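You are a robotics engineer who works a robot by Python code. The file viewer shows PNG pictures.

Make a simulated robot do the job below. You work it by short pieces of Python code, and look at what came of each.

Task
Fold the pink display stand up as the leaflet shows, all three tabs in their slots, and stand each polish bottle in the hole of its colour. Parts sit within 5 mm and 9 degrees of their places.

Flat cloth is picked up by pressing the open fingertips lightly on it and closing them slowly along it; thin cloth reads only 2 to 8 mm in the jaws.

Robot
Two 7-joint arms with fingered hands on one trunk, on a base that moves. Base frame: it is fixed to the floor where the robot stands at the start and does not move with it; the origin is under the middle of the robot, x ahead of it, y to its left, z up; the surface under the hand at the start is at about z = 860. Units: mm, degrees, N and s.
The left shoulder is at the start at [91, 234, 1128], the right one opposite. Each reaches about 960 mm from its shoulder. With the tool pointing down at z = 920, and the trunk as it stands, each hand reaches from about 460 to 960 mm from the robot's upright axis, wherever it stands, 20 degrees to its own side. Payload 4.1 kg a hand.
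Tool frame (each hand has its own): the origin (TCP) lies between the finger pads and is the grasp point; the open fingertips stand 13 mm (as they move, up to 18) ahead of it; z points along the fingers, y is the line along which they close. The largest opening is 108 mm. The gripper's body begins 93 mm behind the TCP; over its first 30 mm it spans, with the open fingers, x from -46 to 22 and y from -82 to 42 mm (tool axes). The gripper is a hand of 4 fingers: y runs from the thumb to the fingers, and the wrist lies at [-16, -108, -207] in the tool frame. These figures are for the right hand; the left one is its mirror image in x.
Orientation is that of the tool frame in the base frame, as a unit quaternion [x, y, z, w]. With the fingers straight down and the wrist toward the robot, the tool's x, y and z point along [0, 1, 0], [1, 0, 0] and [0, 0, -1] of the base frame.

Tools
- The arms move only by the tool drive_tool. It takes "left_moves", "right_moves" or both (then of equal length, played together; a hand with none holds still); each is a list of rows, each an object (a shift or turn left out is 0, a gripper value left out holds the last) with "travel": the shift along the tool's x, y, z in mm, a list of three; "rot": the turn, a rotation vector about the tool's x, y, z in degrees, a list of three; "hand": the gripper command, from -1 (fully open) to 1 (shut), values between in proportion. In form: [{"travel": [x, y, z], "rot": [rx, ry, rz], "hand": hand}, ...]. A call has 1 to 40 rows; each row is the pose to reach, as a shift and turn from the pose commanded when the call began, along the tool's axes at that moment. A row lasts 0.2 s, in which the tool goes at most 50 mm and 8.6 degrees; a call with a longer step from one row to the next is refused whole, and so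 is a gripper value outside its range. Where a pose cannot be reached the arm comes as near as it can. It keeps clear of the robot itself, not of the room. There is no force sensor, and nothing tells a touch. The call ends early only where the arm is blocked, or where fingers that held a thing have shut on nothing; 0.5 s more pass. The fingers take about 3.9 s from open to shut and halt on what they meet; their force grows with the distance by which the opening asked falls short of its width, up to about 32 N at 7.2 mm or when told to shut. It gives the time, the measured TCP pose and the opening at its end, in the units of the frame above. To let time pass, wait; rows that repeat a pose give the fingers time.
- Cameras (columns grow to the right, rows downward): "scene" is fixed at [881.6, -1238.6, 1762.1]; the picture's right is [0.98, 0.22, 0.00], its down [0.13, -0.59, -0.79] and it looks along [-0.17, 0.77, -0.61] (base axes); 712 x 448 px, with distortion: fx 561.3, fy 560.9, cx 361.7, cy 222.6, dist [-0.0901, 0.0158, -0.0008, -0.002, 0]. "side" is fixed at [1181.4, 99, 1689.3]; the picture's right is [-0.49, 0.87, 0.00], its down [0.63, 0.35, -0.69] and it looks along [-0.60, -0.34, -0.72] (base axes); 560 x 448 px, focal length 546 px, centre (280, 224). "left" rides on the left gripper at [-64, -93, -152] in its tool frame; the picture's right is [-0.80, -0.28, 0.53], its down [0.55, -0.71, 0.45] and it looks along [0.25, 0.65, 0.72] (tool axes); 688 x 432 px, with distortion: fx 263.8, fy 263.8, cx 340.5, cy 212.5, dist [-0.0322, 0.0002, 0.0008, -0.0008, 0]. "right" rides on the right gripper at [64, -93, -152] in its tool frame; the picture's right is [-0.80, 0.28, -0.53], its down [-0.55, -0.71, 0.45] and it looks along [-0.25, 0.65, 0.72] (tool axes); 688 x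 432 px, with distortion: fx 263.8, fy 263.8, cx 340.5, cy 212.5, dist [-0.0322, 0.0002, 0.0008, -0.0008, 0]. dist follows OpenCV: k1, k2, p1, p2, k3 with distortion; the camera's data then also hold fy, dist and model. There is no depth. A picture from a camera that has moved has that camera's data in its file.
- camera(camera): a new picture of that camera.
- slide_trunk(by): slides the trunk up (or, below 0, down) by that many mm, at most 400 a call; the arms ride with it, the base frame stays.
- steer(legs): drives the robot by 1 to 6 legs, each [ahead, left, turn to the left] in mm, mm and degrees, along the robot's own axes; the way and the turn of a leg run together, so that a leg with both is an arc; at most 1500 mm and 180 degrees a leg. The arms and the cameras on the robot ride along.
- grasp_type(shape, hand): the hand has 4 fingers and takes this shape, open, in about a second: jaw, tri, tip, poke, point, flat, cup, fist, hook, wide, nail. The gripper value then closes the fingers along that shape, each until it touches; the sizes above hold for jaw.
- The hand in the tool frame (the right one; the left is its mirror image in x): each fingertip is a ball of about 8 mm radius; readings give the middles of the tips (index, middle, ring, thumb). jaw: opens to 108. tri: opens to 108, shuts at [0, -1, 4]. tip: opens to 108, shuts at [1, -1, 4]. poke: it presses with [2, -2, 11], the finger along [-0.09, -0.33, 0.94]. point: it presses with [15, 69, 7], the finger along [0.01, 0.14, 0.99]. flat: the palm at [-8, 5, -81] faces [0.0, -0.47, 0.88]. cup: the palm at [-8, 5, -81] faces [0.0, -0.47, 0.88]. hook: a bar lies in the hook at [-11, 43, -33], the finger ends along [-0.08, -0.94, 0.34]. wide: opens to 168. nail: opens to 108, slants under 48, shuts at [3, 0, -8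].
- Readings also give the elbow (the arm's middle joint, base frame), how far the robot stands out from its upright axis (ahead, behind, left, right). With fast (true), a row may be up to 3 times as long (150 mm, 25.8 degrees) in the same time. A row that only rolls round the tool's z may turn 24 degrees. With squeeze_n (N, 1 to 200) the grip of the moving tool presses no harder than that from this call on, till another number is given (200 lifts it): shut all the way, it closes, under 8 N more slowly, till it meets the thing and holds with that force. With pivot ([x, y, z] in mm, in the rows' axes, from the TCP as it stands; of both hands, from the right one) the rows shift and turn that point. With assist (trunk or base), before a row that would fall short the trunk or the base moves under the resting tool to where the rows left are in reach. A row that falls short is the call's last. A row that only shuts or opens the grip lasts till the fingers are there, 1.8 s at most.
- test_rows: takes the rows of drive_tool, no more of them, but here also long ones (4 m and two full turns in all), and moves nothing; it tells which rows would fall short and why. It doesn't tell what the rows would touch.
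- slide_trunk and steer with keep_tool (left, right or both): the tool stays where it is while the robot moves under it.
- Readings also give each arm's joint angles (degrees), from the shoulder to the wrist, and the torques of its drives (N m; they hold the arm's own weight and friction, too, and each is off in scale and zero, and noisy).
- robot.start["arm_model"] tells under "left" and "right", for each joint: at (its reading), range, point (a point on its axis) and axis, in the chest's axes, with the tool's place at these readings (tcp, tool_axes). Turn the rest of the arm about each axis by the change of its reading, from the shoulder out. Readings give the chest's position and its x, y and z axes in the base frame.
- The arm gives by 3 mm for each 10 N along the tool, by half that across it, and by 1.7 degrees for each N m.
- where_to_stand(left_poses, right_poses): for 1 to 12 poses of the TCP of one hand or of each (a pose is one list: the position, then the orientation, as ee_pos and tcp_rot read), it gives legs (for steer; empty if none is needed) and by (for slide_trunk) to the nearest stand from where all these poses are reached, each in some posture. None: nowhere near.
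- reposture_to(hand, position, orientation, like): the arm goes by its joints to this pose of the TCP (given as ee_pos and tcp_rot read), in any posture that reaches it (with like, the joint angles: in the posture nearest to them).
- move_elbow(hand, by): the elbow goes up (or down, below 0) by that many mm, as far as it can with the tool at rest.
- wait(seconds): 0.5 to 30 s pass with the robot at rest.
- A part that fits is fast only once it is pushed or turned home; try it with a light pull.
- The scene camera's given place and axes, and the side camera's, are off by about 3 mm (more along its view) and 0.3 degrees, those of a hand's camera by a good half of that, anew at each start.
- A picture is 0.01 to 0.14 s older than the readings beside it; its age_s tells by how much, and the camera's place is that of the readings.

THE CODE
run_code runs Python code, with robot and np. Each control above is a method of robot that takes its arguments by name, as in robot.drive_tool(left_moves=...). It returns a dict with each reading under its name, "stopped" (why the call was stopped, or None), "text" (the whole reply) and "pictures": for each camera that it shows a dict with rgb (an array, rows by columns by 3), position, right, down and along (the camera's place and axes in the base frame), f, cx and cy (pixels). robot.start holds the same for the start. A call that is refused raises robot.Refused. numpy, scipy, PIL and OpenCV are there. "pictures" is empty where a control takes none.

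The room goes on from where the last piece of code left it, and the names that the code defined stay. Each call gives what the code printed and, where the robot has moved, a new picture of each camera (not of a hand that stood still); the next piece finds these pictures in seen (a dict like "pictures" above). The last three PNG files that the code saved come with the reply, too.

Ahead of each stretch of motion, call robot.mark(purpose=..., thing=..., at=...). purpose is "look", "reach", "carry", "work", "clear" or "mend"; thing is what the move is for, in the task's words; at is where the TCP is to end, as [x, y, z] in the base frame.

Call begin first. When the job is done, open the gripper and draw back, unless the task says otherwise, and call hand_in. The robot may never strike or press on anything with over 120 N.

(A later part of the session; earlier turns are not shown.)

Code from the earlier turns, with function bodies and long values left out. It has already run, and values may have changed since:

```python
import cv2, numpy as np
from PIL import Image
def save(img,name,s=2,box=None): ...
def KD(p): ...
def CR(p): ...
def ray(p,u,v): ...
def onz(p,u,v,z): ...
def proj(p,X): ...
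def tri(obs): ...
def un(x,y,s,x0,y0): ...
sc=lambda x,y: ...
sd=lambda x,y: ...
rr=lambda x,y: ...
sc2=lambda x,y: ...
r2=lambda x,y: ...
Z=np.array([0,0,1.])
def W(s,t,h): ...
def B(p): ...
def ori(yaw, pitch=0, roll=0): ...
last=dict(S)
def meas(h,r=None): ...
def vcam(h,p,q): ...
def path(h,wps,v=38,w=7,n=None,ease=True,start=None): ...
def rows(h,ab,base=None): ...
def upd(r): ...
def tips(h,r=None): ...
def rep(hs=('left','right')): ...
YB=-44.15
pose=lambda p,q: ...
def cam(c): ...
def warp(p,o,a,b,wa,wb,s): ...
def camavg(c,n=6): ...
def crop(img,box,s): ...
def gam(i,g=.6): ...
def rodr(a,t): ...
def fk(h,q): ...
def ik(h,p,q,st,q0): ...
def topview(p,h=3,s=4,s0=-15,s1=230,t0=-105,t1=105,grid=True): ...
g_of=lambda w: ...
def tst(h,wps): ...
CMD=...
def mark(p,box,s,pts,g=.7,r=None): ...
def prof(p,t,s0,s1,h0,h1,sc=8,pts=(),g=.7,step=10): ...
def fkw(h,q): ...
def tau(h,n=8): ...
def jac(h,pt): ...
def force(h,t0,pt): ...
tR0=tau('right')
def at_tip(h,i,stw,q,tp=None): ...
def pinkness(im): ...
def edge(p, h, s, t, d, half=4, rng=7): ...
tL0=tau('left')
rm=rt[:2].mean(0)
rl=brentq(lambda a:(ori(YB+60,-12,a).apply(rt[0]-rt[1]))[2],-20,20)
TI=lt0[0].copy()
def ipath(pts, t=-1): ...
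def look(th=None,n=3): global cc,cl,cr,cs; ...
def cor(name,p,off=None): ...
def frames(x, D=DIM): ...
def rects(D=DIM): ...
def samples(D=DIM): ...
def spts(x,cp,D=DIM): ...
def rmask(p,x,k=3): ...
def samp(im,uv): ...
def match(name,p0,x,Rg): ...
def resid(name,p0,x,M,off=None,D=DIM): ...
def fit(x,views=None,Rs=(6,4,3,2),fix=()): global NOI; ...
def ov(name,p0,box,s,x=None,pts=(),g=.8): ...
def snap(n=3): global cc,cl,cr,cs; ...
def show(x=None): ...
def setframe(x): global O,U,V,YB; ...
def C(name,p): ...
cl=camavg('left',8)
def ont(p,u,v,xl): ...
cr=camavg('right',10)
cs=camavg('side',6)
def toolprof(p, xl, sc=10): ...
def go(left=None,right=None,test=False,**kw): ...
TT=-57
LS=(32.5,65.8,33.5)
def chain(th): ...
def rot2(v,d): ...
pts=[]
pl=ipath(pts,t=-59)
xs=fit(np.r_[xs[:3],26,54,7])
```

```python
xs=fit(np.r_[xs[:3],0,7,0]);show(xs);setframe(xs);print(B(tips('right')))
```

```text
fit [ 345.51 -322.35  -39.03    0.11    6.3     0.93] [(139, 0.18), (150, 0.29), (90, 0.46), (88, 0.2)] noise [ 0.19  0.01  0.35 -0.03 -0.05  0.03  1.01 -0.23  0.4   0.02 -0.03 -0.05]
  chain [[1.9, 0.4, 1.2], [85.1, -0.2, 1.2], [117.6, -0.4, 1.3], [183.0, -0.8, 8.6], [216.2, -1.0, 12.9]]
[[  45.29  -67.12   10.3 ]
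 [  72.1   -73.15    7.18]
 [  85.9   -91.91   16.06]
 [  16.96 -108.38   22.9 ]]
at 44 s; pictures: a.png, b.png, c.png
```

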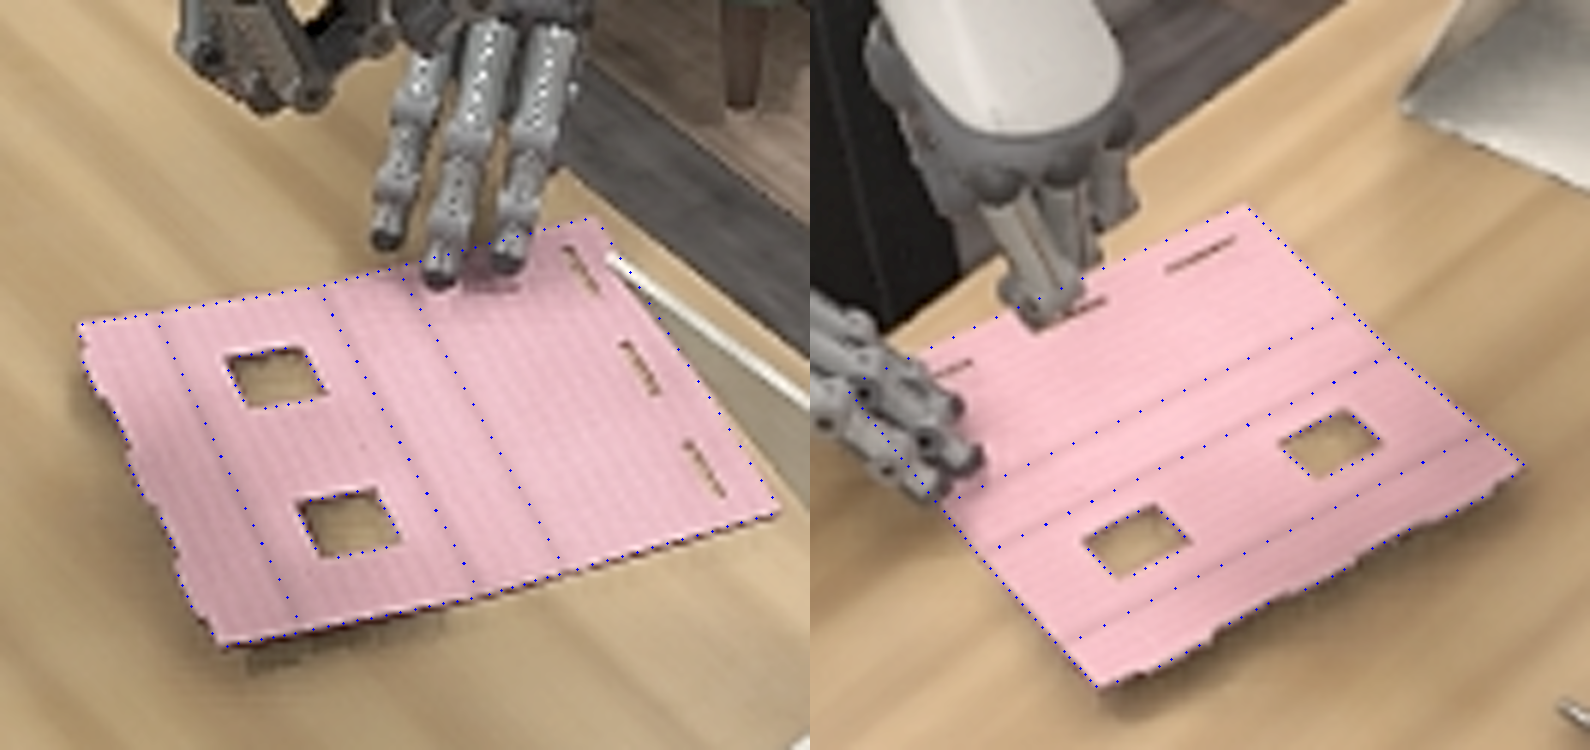

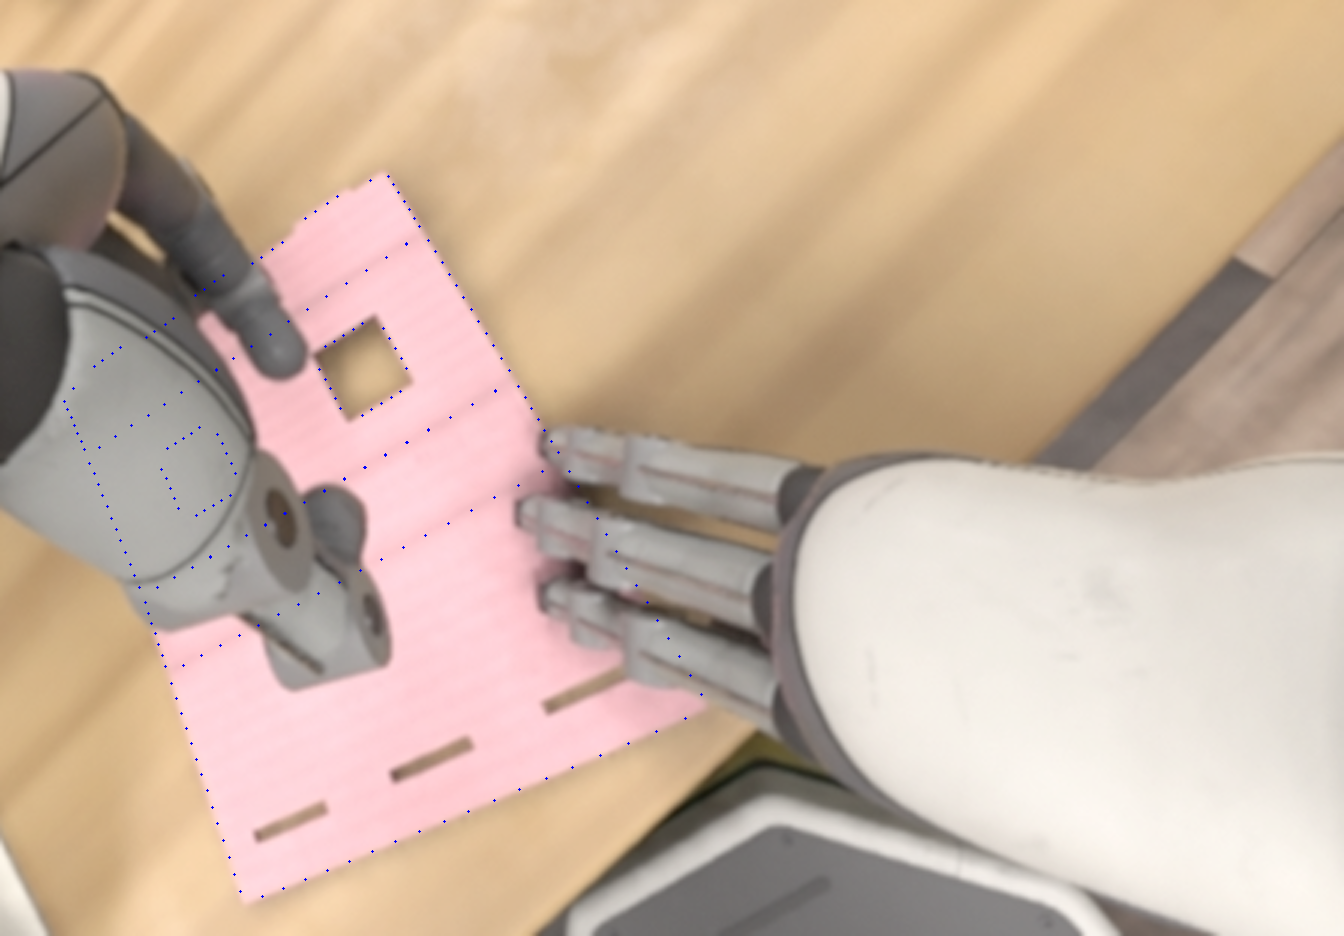

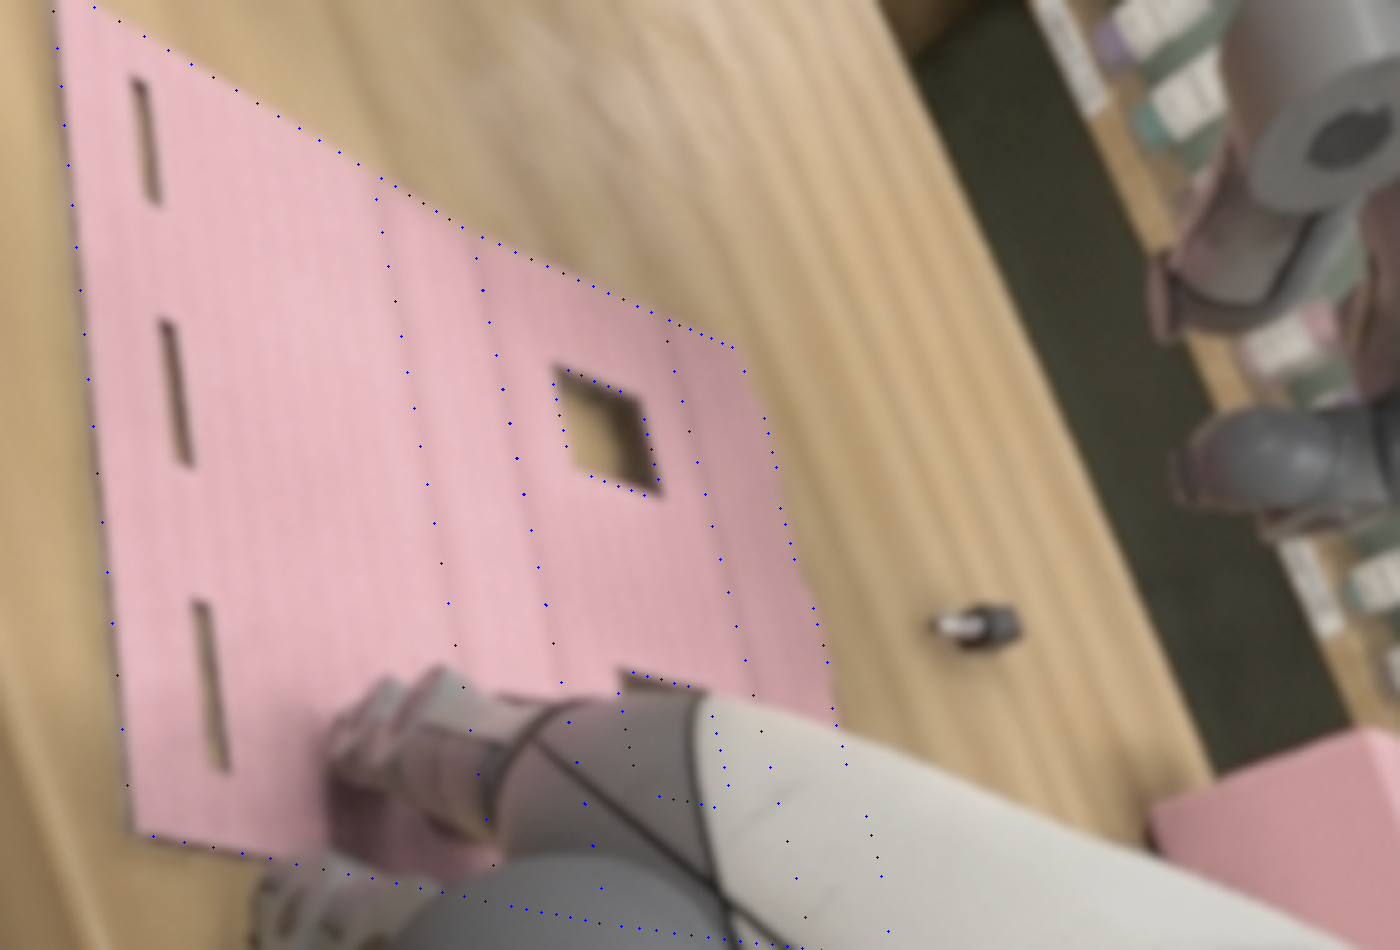

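```python
c0,q_=CMD['right'];fw=q_.apply([0,1,0]);fw[2]=0;fw/=np.linalg.norm(fw)
pr=[(c0+Z*a+fw*b,q_,-1) for a,b in[(5,2),(11,5),(17,8),(23,11),(29,13),(35,14),(40,14),(42,13),(42,10)]]
qL=ori(YB,-34)
pl=path('left',[(at_tip('left',0,(215,0,60),ori(YB,-29),TI),ori(YB,-29)),(at_tip('left',0,(240,18,22),qL,TI),qL)],n=9)
robot.mark(purpose='mend',thing='hold on the base and tab edge of the display stand',at=[float(x) for x in pl[-1][0]])
t=go(left=pl,right=pr,test=True)
if t['text'].startswith('every'):
    r=go(left=pl,right=pr)
    snap();xs=fit(xs,Rs=(10,6,4,3,2));show(xs);setframe(xs);rep()
```

```text
every row is in reach
clock 47.0 stopped None
left pos [ 526.  -442.5  888.1] B [215.87  20.34  28.1 ] err [-1.58  0.24  0.54] rot err [-0.19  0.16  0.04] open 30.2
  tipsB [[239.6, 19.2, 21.3], [241.6, 29.8, 73.0], [242.7, 47.6, 83.5], [201.2, 19.7, 48.9]]
  tipsT [[-1.1, 23.5, -7.6], [9.6, -3.6, -51.6], [27.4, -8.5, -60.9], [-0.6, -23.8, -9.1]]
  q [84.6, 6.1, -84.4, 53.2, 86.5, -74.9, 56.4] tau [29.79, 6.32, 7.34, -2.11, -1.26, 0.2, -0.1] elbow [483.2, -115.7, 1196.1]
right pos [ 248.8 -447.7  899.7] B [   3.82 -158.28   39.7 ] err [-0.32 -0.04  1.03] rot err [0.03 0.23 0.13] open 0.0
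  tipsB [[52.8, -61.2, 41.2], [79.4, -67.8, 37.4], [93.2, -86.5, 46.6], [24.3, -101.4, 56.5]]
  tipsT [[13.3, 104.9, -25.5], [-11.9, 115.4, -21.1], [-34.6, 106.4, -26.1], [12.9, 53.5, -30.1]]
  q [61.7, 83.7, -97.2, 143.7, 34.6, -47.2, 44.0] tau [12.42, 10.47, 6.74, 3.53, -1.04, 0.46, 0.22] elbow [-80.1, -618.8, 1263.8]
fit [ 346.73 -326.72  -38.95   -0.32    7.09   -0.64] [(102, 0.2), (137, 0.27), (98, 0.47), (101, 0.26)] noise [ 1.39  0.78  0.04  0.1  -0.15  0.06  0.04 -0.13  0.44  0.02  0.03  0.01]
  chain [[3.7, -2.6, 1.2], [86.9, -2.5, 1.2], [119.4, -2.5, 1.1], [184.7, -2.4, 8.8], [218.0, -2.3, 12.4]]
clock 47.0 stopped None
left pos [ 526.  -442.5  888.1] B [212.2   22.65  28.1 ] err [-1.58  0.24  0.54] rot err [-0.19  0.16  0.04] open 30.2
  tipsB [[236.0, 21.5, 21.3], [238.0, 32.1, 73.0], [239.1, 49.9, 83.5], [197.5, 22.1, 48.9]]
  tipsT [[-1.1, 23.5, -7.6], [9.6, -3.6, -51.6], [27.4, -8.5, -60.9], [-0.6, -23.8, -9.1]]
  q [84.6, 6.1, -84.4, 53.2, 86.5, -74.9, 56.4] tau [29.79, 6.32, 7.34, -2.11, -1.26, 0.2, -0.1] elbow [483.2, -115.7, 1196.1]
right pos [ 248.8 -447.7  899.7] B [  -0.11 -155.65   39.7 ] err [-0.32 -0.04  1.03] rot err [0.03 0.23 0.13] open 0.0
  tipsB [[49.1, -58.6, 41.2], [75.6, -65.3, 37.4], [89.4, -84.0, 46.6], [20.5, -98.8, 56.5]]
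  tipsT [[13.3, 104.9, -25.5], [-11.9, 115.4, -21.1], [-34.6, 106.4, -26.1], [12.9, 53.5, -30.1]]
  q [61.7, 83.7, -97.2, 143.7, 34.6, -47.2, 44.0] tau [12.42, 10.47, 6.74, 3.53, -1.04, 0.46, 0.22] elbow [-80.1, -618.8, 1263.8]
at 47 s; pictures: scene, right, left, side, a.png, b.png, c.png
```

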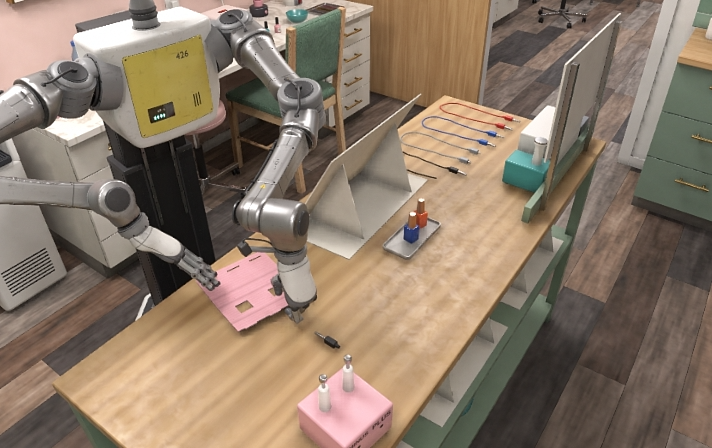

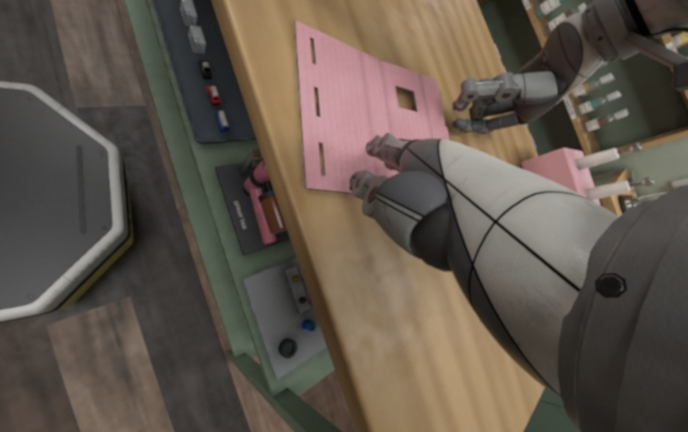

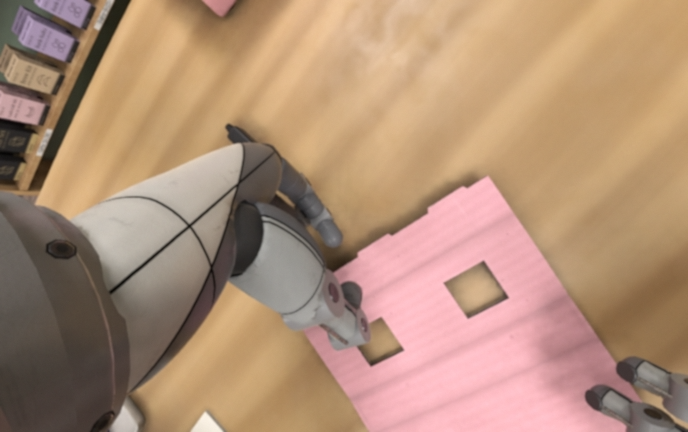

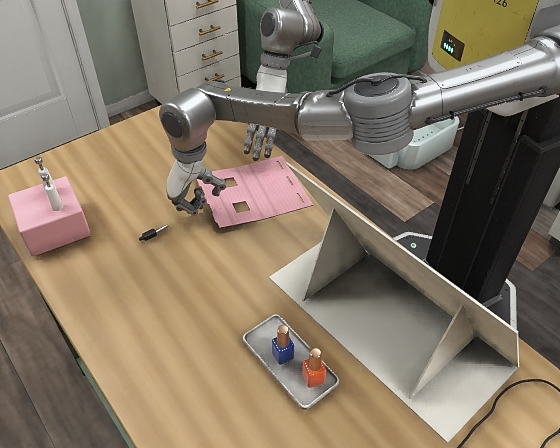

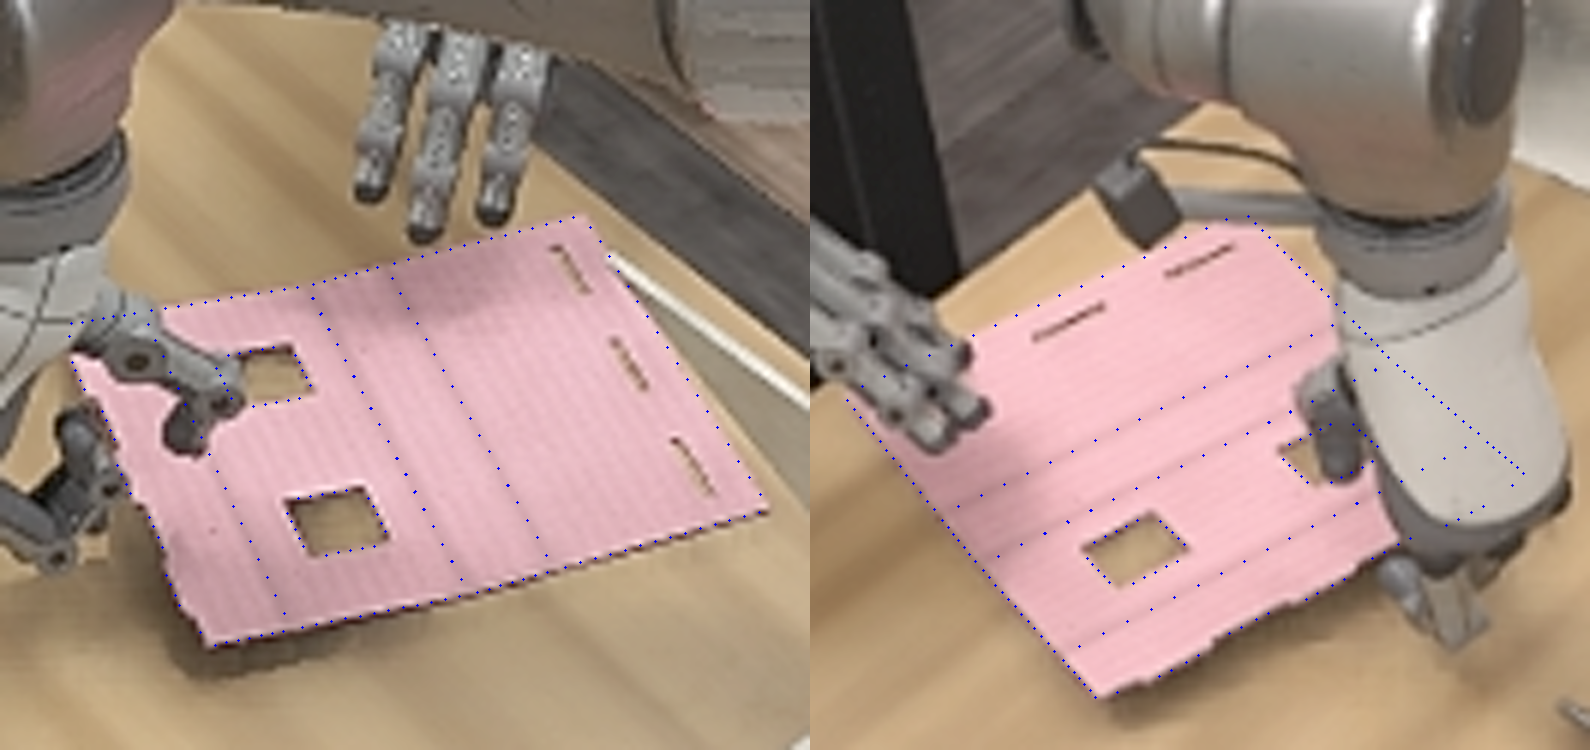

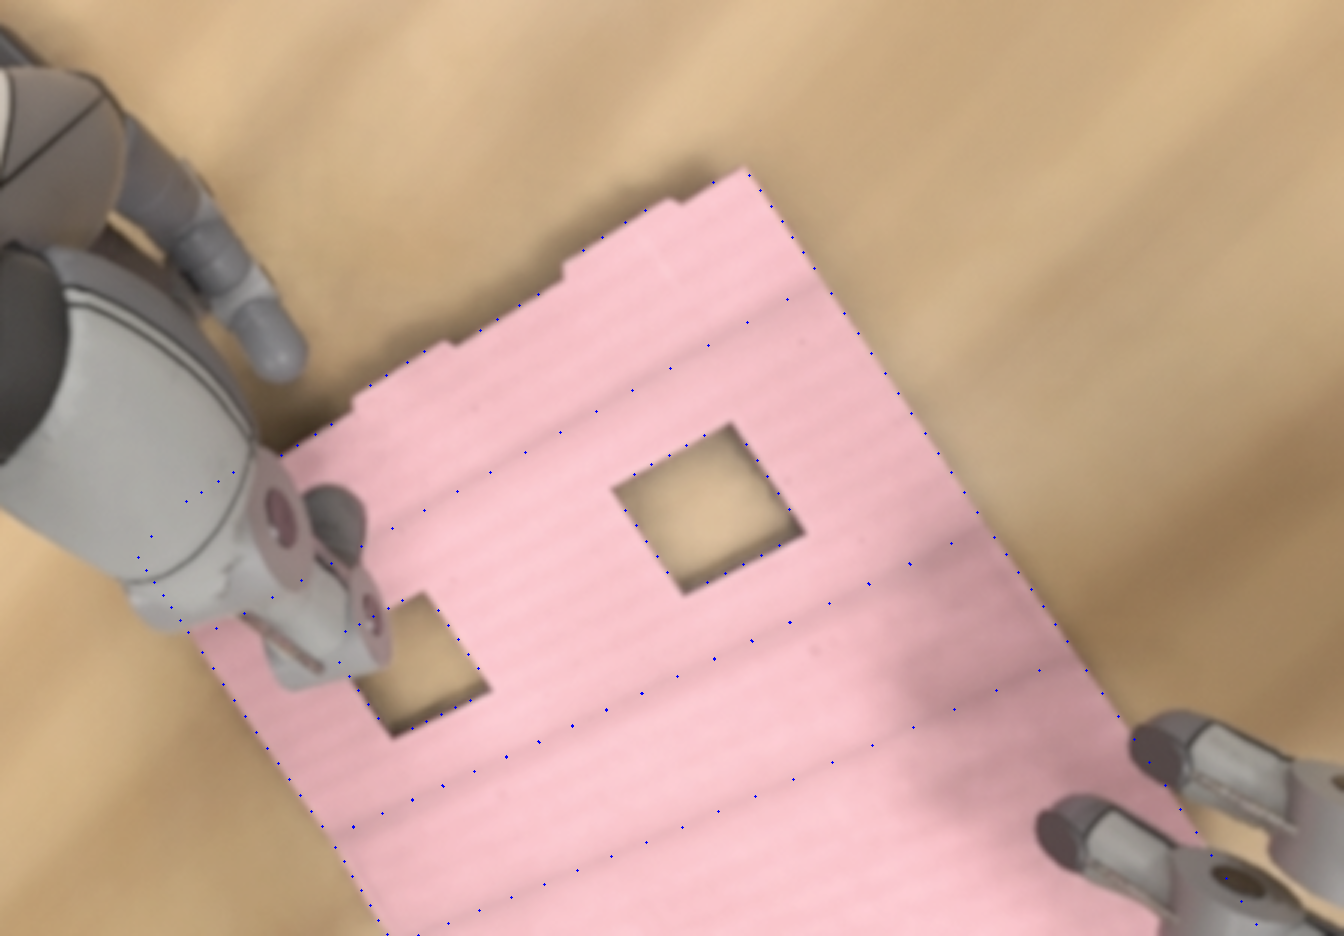

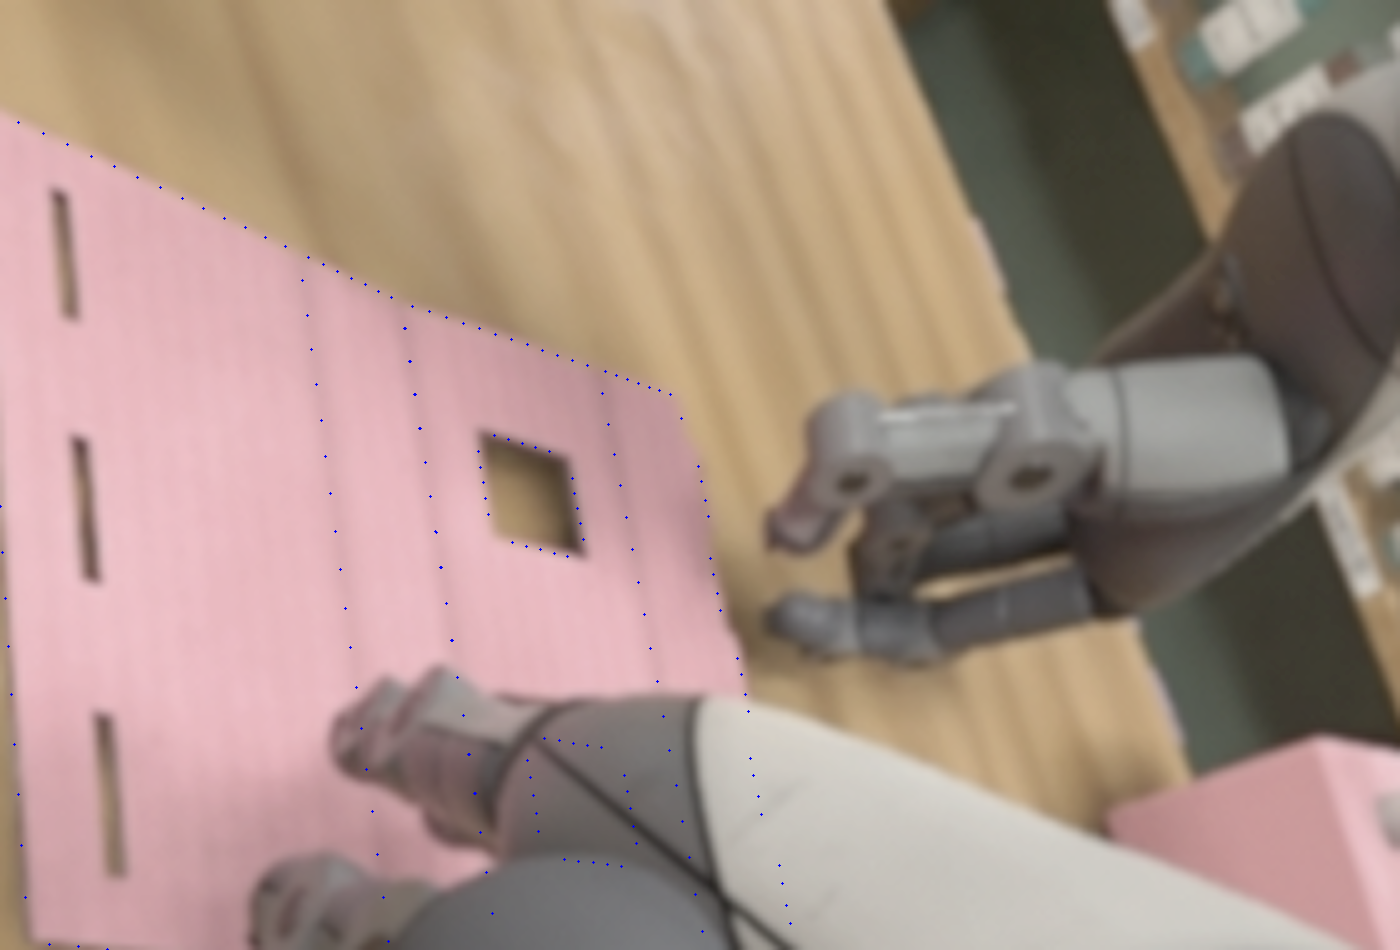

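```python
rtn=np.array(last['right_fingertips'])
qR3=ori(YB+62,-12,rl);fw=qR3.apply([0,1,0]);fw[2]=0;fw/=np.linalg.norm(fw)
f=lambda h,b:(W(65.5,-83.5,h)-qR3.apply(rtn[1])+fw*b,qR3,-1)
pr=path('right',[(f(24,0)[0],qR3)],n=4,ease=False)+[f(17,0),f(11,0),f(5,-1),f(-1,-2.2),f(-5,-3)]
print(B(pr[-4][0]+qR3.apply(rtn)))
pl=path('left',[(at_tip('left',0,(229,17,9),qL,TI),qL)],n=9)
robot.mark(purpose='mend',thing='hold on the base and tab edge of the display stand',at=[float(x) for x in pl[-1][0]])
t=go(left=pl,right=pr,test=True)
if t['text'].startswith('every'):
    r=go(left=pl,right=pr)
    snap();xs=fit(xs);setframe(xs);rep();print(force('right',tR0,rm))
    Image.fromarray(np.hstack([ov('left',cl,(290,200,420,300),6,xs),ov('right',cr,(420,80,520,155),8,xs)])).save('a.png')
```

```text
[[  38.28  -80.3    14.69]
 [  65.5   -83.5    11.  ]
 [  81.52 -100.22   20.22]
 [  15.03 -123.79   29.9 ]]
every row is in reach
clock 49.3 stopped None
left pos [ 518.2 -439.5  876.1] B [204.25  20.08  16.1 ] err [-2.2   0.95  1.54] rot err [-0.08  0.16 -0.12] open 30.2
  tipsB [[227.1, 19.0, 9.7], [230.1, 29.5, 61.0], [231.2, 47.3, 71.5], [189.6, 19.4, 36.9]]
  tipsT [[-1.1, 22.5, -7.4], [9.6, -3.6, -51.6], [27.4, -8.5, -60.9], [-0.6, -23.8, -9.1]]
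  q [83.4, 5.9, -85.0, 54.3, 85.4, -74.0, 57.7] tau [27.67, 6.9, 8.14, -1.31, -0.91, -0.06, -0.1] elbow [483.0, -109.6, 1191.0]
right pos [ 232.4 -471.1  860.9] B [   1.85 -184.16    0.9 ] err [1.28 1.31 3.72] rot err [-1.96 -0.07  0.14] open 0.0
  tipsB [[39.0, -80.9, 8.4], [66.7, -80.4, 7.7], [81.1, -101.7, 11.8], [14.5, -125.6, 19.6]]
  tipsT [[12.4, 105.7, -27.9], [-11.8, 119.0, -26.8], [-34.6, 106.4, -26.1], [12.9, 53.5, -30.1]]
  q [56.0, 85.8, -98.7, 138.1, 31.1, -35.7, 33.7] tau [8.83, 10.89, 3.73, 1.93, -0.19, -0.12, 0.21] elbow [-104.7, -616.2, 1258.0]
fit [ 348.42 -325.73  -38.7    -0.53    7.43   -0.18] [(73, 0.19), (125, 0.3), (91, 0.52), (98, 0.29)] noise [ 0.13  0.78 -0.15  0.14 -0.06  0.01  1.34 -0.39  0.12 -0.03 -0.12 -0.06]
  chain [[0.7, 1.8, 1.2], [83.9, 2.2, 1.2], [116.4, 2.3, 0.9], [181.7, 2.6, 8.8], [215.0, 2.7, 12.8]]
clock 49.3 stopped None
left pos [ 518.2 -439.5  876.1] B [203.63  17.38  16.1 ] err [-2.2   0.96  1.54] rot err [-0.08  0.16 -0.12] open 30.2
  tipsB [[226.4, 16.2, 9.7], [229.5, 26.7, 61.0], [230.7, 44.4, 71.5], [189.0, 16.8, 36.9]]
  tipsT [[-1.1, 22.5, -7.4], [9.6, -3.6, -51.6], [27.4, -8.5, -60.9], [-0.6, -23.8, -9.1]]
  q [83.4, 5.9, -85.0, 54.3, 85.4, -74.0, 57.7] tau [27.67, 6.9, 8.14, -1.31, -0.91, -0.06, -0.1] elbow [483.0, -109.6, 1191.0]
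right pos [ 232.4 -471.1  860.9] B [   0.36 -185.99    0.9 ] err [1.28 1.31 3.72] rot err [-1.96 -0.07  0.14] open 0.0
  tipsB [[38.0, -82.9, 8.4], [65.6, -82.5, 7.7], [80.0, -103.9, 11.8], [13.3, -127.5, 19.6]]
  tipsT [[12.4, 105.7, -27.9], [-11.8, 119.0, -26.8], [-34.6, 106.4, -26.1], [12.9, 53.5, -30.1]]
  q [56.0, 85.8, -98.7, 138.1, 31.1, -35.7, 33.7] tau [8.83, 10.89, 3.73, 1.93, -0.19, -0.12, 0.21] elbow [-104.7, -616.2, 1258.0]
[-2.49 -3.44 10.75]
at 49 s; pictures: scene, right, left, side, a.png
```

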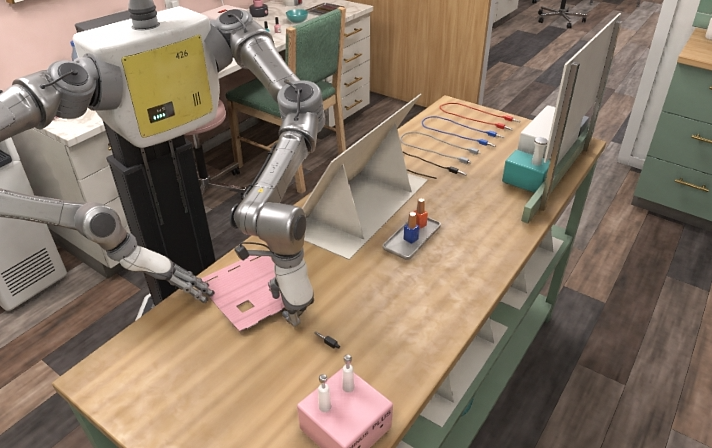

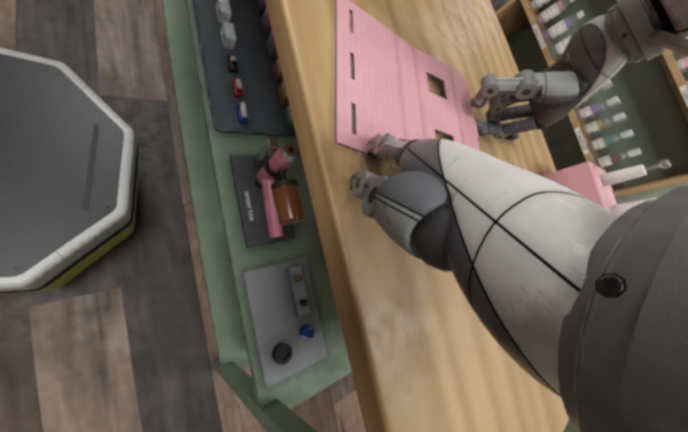

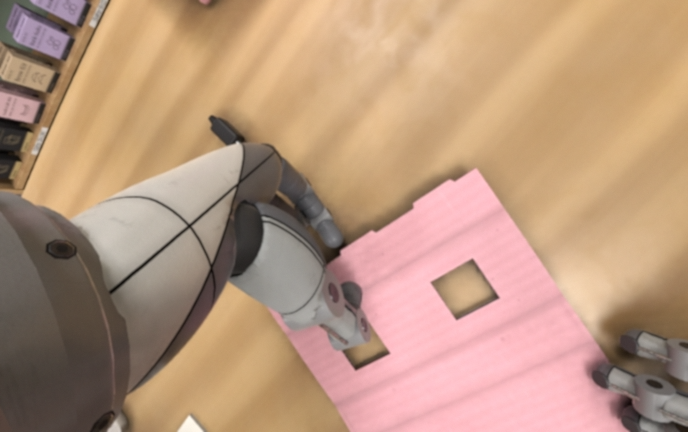

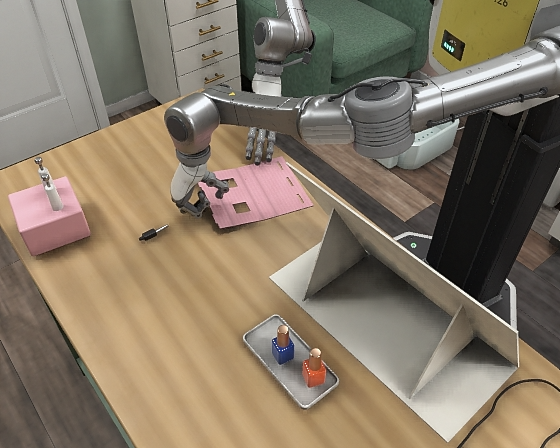

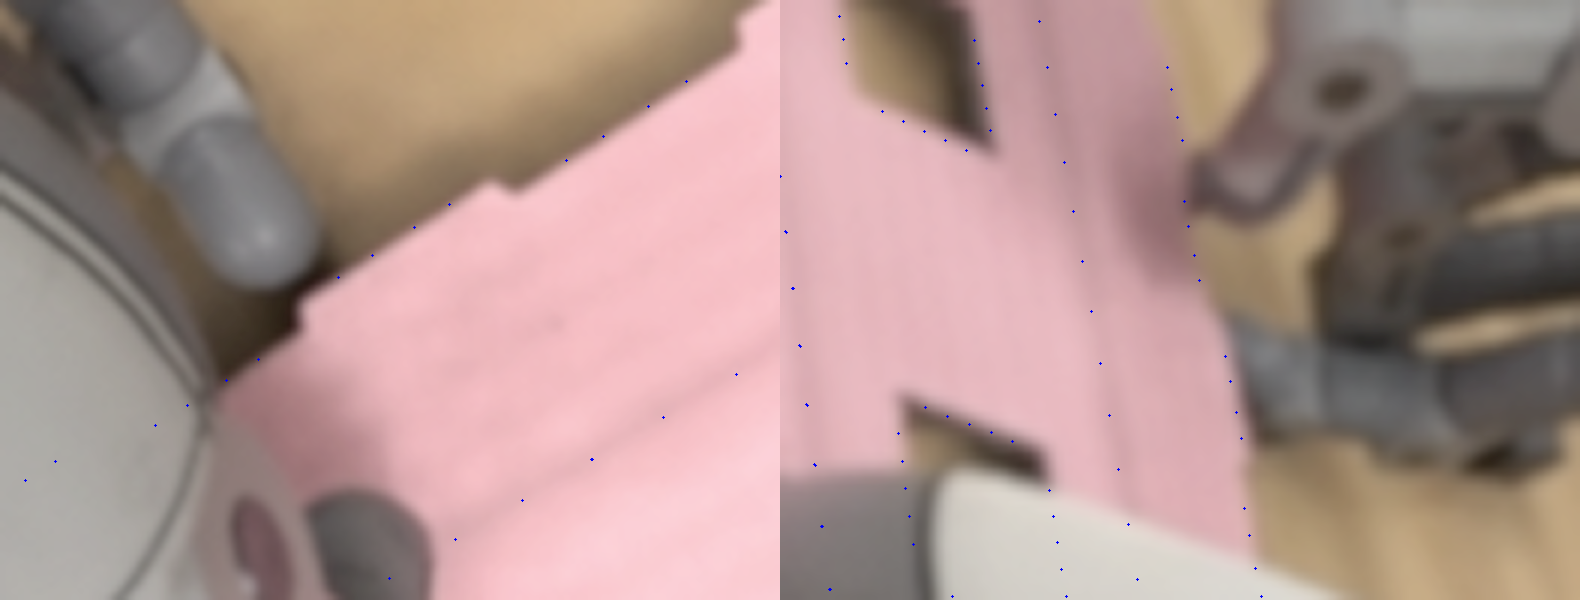

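```python
pl=[ipath([(s_,8.3,-34)],t=t_)[0] for s_,t_ in[(226,14),(224.5,11),(223.5,7),(222.6,3),(221.6,-1),(220.4,-5),(219,-9),(217,-13)]]
robot.mark(purpose='reach',thing='front wall of the display stand',at=[float(x) for x in pl[-1][0]])
r=go(left=pl);print(force('left',tL0,TI))
snap();xs=fit(xs+[0,0,0,1,1,0])
Image.fromarray(np.hstack([ov('left',cl,(290,200,420,300),6,xs),ov('side',cs,(170,160,250,235),8,xs)])).save('a.png')
```

```text
clock 51.4 stopped None
left pos [ 492.6 -453.   875.4] B [192.09  -9.16  15.4 ] err [-2.36  1.74  1.54] rot err [-0.58  0.13 -0.22] open 30.9
  tipsB [[216.3, -10.3, 9.6], [217.5, 0.3, 60.5], [218.5, 18.1, 71.0], [177.2, -9.9, 36.1]]
  tipsT [[-1.2, 23.4, -8.5], [9.6, -3.6, -51.6], [27.4, -8.5, -60.9], [-0.6, -23.8, -9.1]]
  q [83.8, 3.5, -84.8, 54.3, 84.5, -74.4, 60.8] tau [27.06, 5.1, 7.59, -1.72, -0.75, 0.23, -0.12] elbow [472.3, -121.6, 1186.8]
[0.92 0.78 5.33]
fit [ 348.35 -326.01  -38.7    -0.16    9.48    0.01] [(82, 0.22), (119, 0.39), (89, 0.57), (99, 0.43)] noise [ 0.12  0.65  0.19  0.05 -0.11  0.06  0.21 -0.82  0.05 -0.07 -0.02 -0.01]
  chain [[0.1, -0.3, 1.2], [83.3, -0.3, 1.2], [115.8, -0.3, 1.2], [180.7, -0.3, 11.8], [213.8, -0.3, 17.2]]
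at 51 s; pictures: scene, left, side, a.png
```

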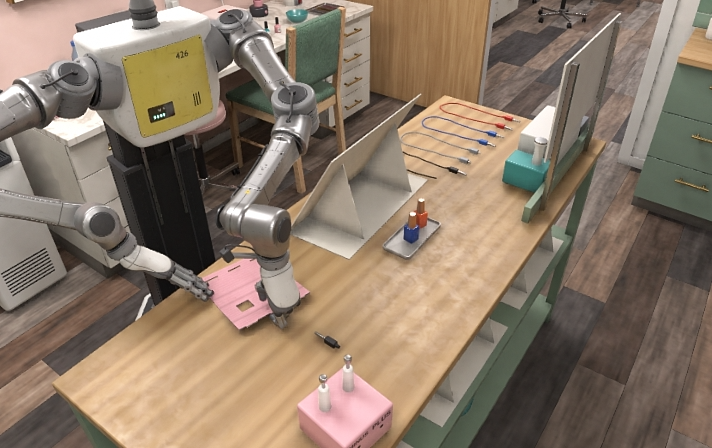

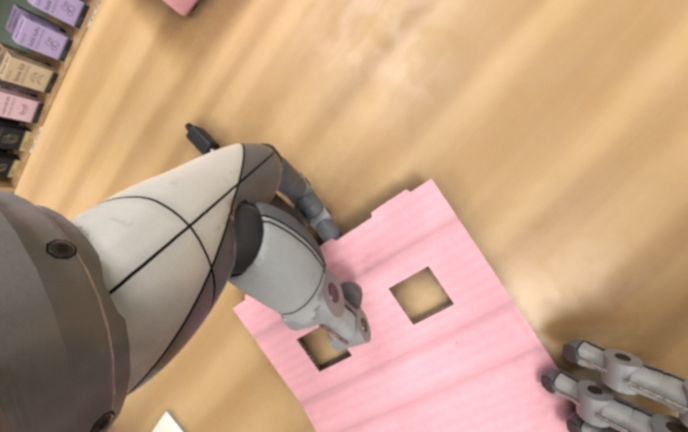

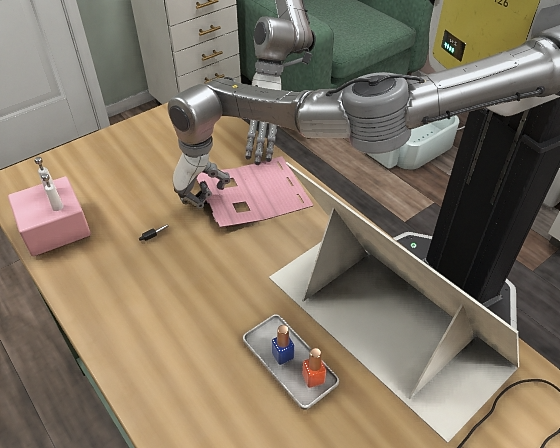

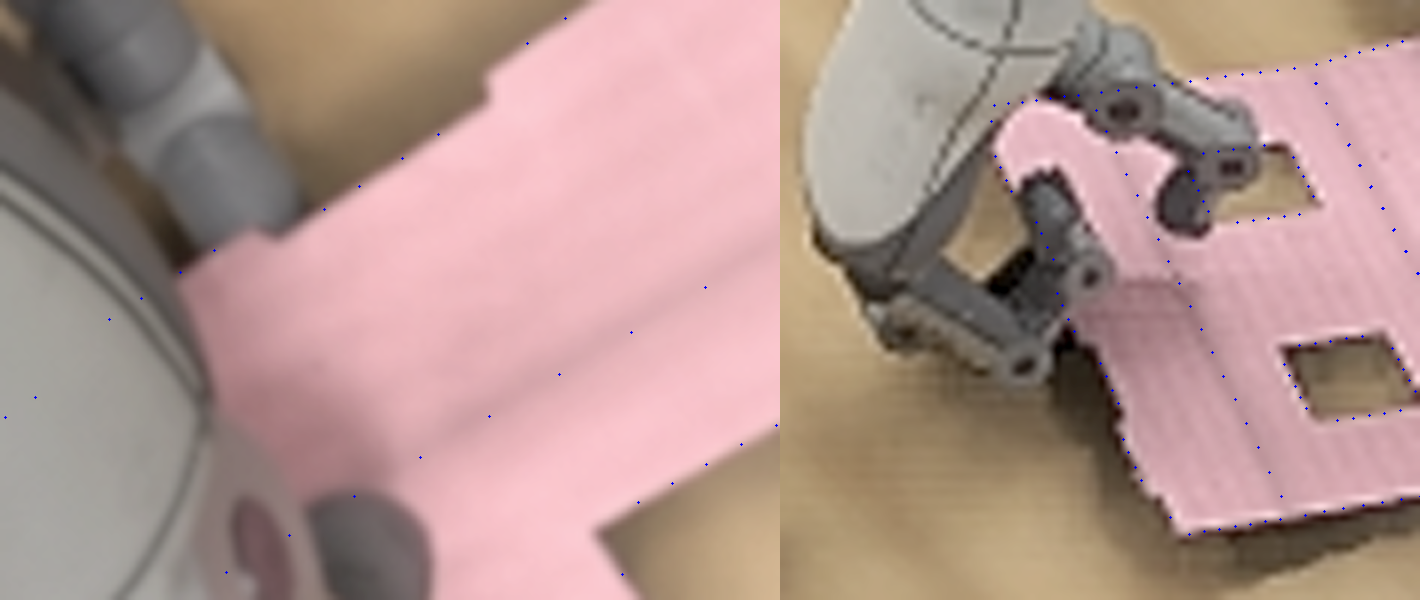

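```python
MT=np.array([-1.5,-0.5,-8.5])
def wallpt(th,a,nout=0):
    c=chain(th);w=(c[3]-c[2])/LS[2];return c[2]+a*w+nout*np.array([w[1],-w[0]])
def row_i(sh,t,pt,op):
    q=ori(YB,pt);tp=MT+[0,(op+16)/2,0];return (W(sh[0],t,sh[1])-q.apply(tp),q,g_of(op))
pl=[row_i((213,8.7),-19,-34,30),row_i((209,9.5),-25,-34,30),row_i((206.5,12),-30,-34,26)]
for th,pt,op in[((2,10.5,.5),-33.5,22),((4.5,12,1.5),-32.5,18),((7,13.5,2),-31.5,14),((9,14.5,3),-30.5,14),((10,15,3),-30,14)]:
    pl.append(row_i(wallpt(th,24.5,8),-35,pt,op))
print([B(p+q.apply(MT)).round(1).tolist() for p,q,g in pl])
robot.mark(purpose='work',thing='fold the back wall of the display stand up',at=[float(x) for x in pl[-1][0]])
r=go(left=pl);print(force('left',tL0,TI))
snap();xs=fit(np.r_[xs[:3],10,15,3]);show(xs)
def inwall(th=None):
    c=chain(xs[3:] if th is None else th);w=(c[3]-c[2])/LS[2];n=np.array([w[1],-w[0]])
    for nm,p in zip(('index','thumb'),B(tips('left'))[[0,3]]):
        d=p[[0,2]]-c[2];print(nm,'along',round(d@w,1),'out',round(d@n,1),'t',round(p[1],1))
setframe(xs);inwall()
```

```text
[[193.9, -19.0, 21.6], [189.9, -25.0, 22.4], [189.1, -30.0, 23.7], [189.7, -35.0, 24.8], [190.1, -35.0, 31.6], [190.0, -35.0, 38.1], [188.2, -35.0, 44.0], [187.2, -35.0, 46.6]]
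clock 53.5 stopped None
left pos [ 468.5 -463.3  899.6] B [179.73 -32.27  39.6 ] err [-3.7   1.23  0.57] rot err [-0.04 -0.07 -0.22] open 10.0
  tipsB [[195.0, -35.2, 41.6], [208.8, -23.5, 94.6], [209.9, -4.9, 102.0], [176.3, -33.5, 53.6]]
  tipsT [[-3.0, 12.2, -9.4], [8.7, -2.2, -62.2], [27.3, -4.9, -69.2], [-1.2, -9.9, -10.4]]
  q [86.6, 5.6, -86.0, 63.3, 82.6, -73.6, 69.2] tau [26.94, 7.2, 8.9, -2.08, -1.16, 0.24, -0.23] elbow [478.7, -115.3, 1207.9]
[-0.34  0.06  3.37]
fit [ 349.06 -326.64  -40.49    9.05   19.98    1.51] [(82, 0.25), (125, 0.55), (106, 0.44), (107, 0.84)] noise [-0.18  1.15  0.83  0.01 -0.05 -0.02  0.24 -0.66  0.32 -0.05 -0.02  0.03]
  chain [[1.1, -0.3, 1.2], [84.2, -2.9, 1.2], [116.3, -3.9, 6.4], [173.8, -5.7, 38.3], [202.6, -6.6, 55.3]]
index along 20.7 out 8.4 t -28.8
thumb along 10.7 out -11.4 t -27.7
at 53 s; pictures: scene, left, side, a.png, b.png, c.png
```

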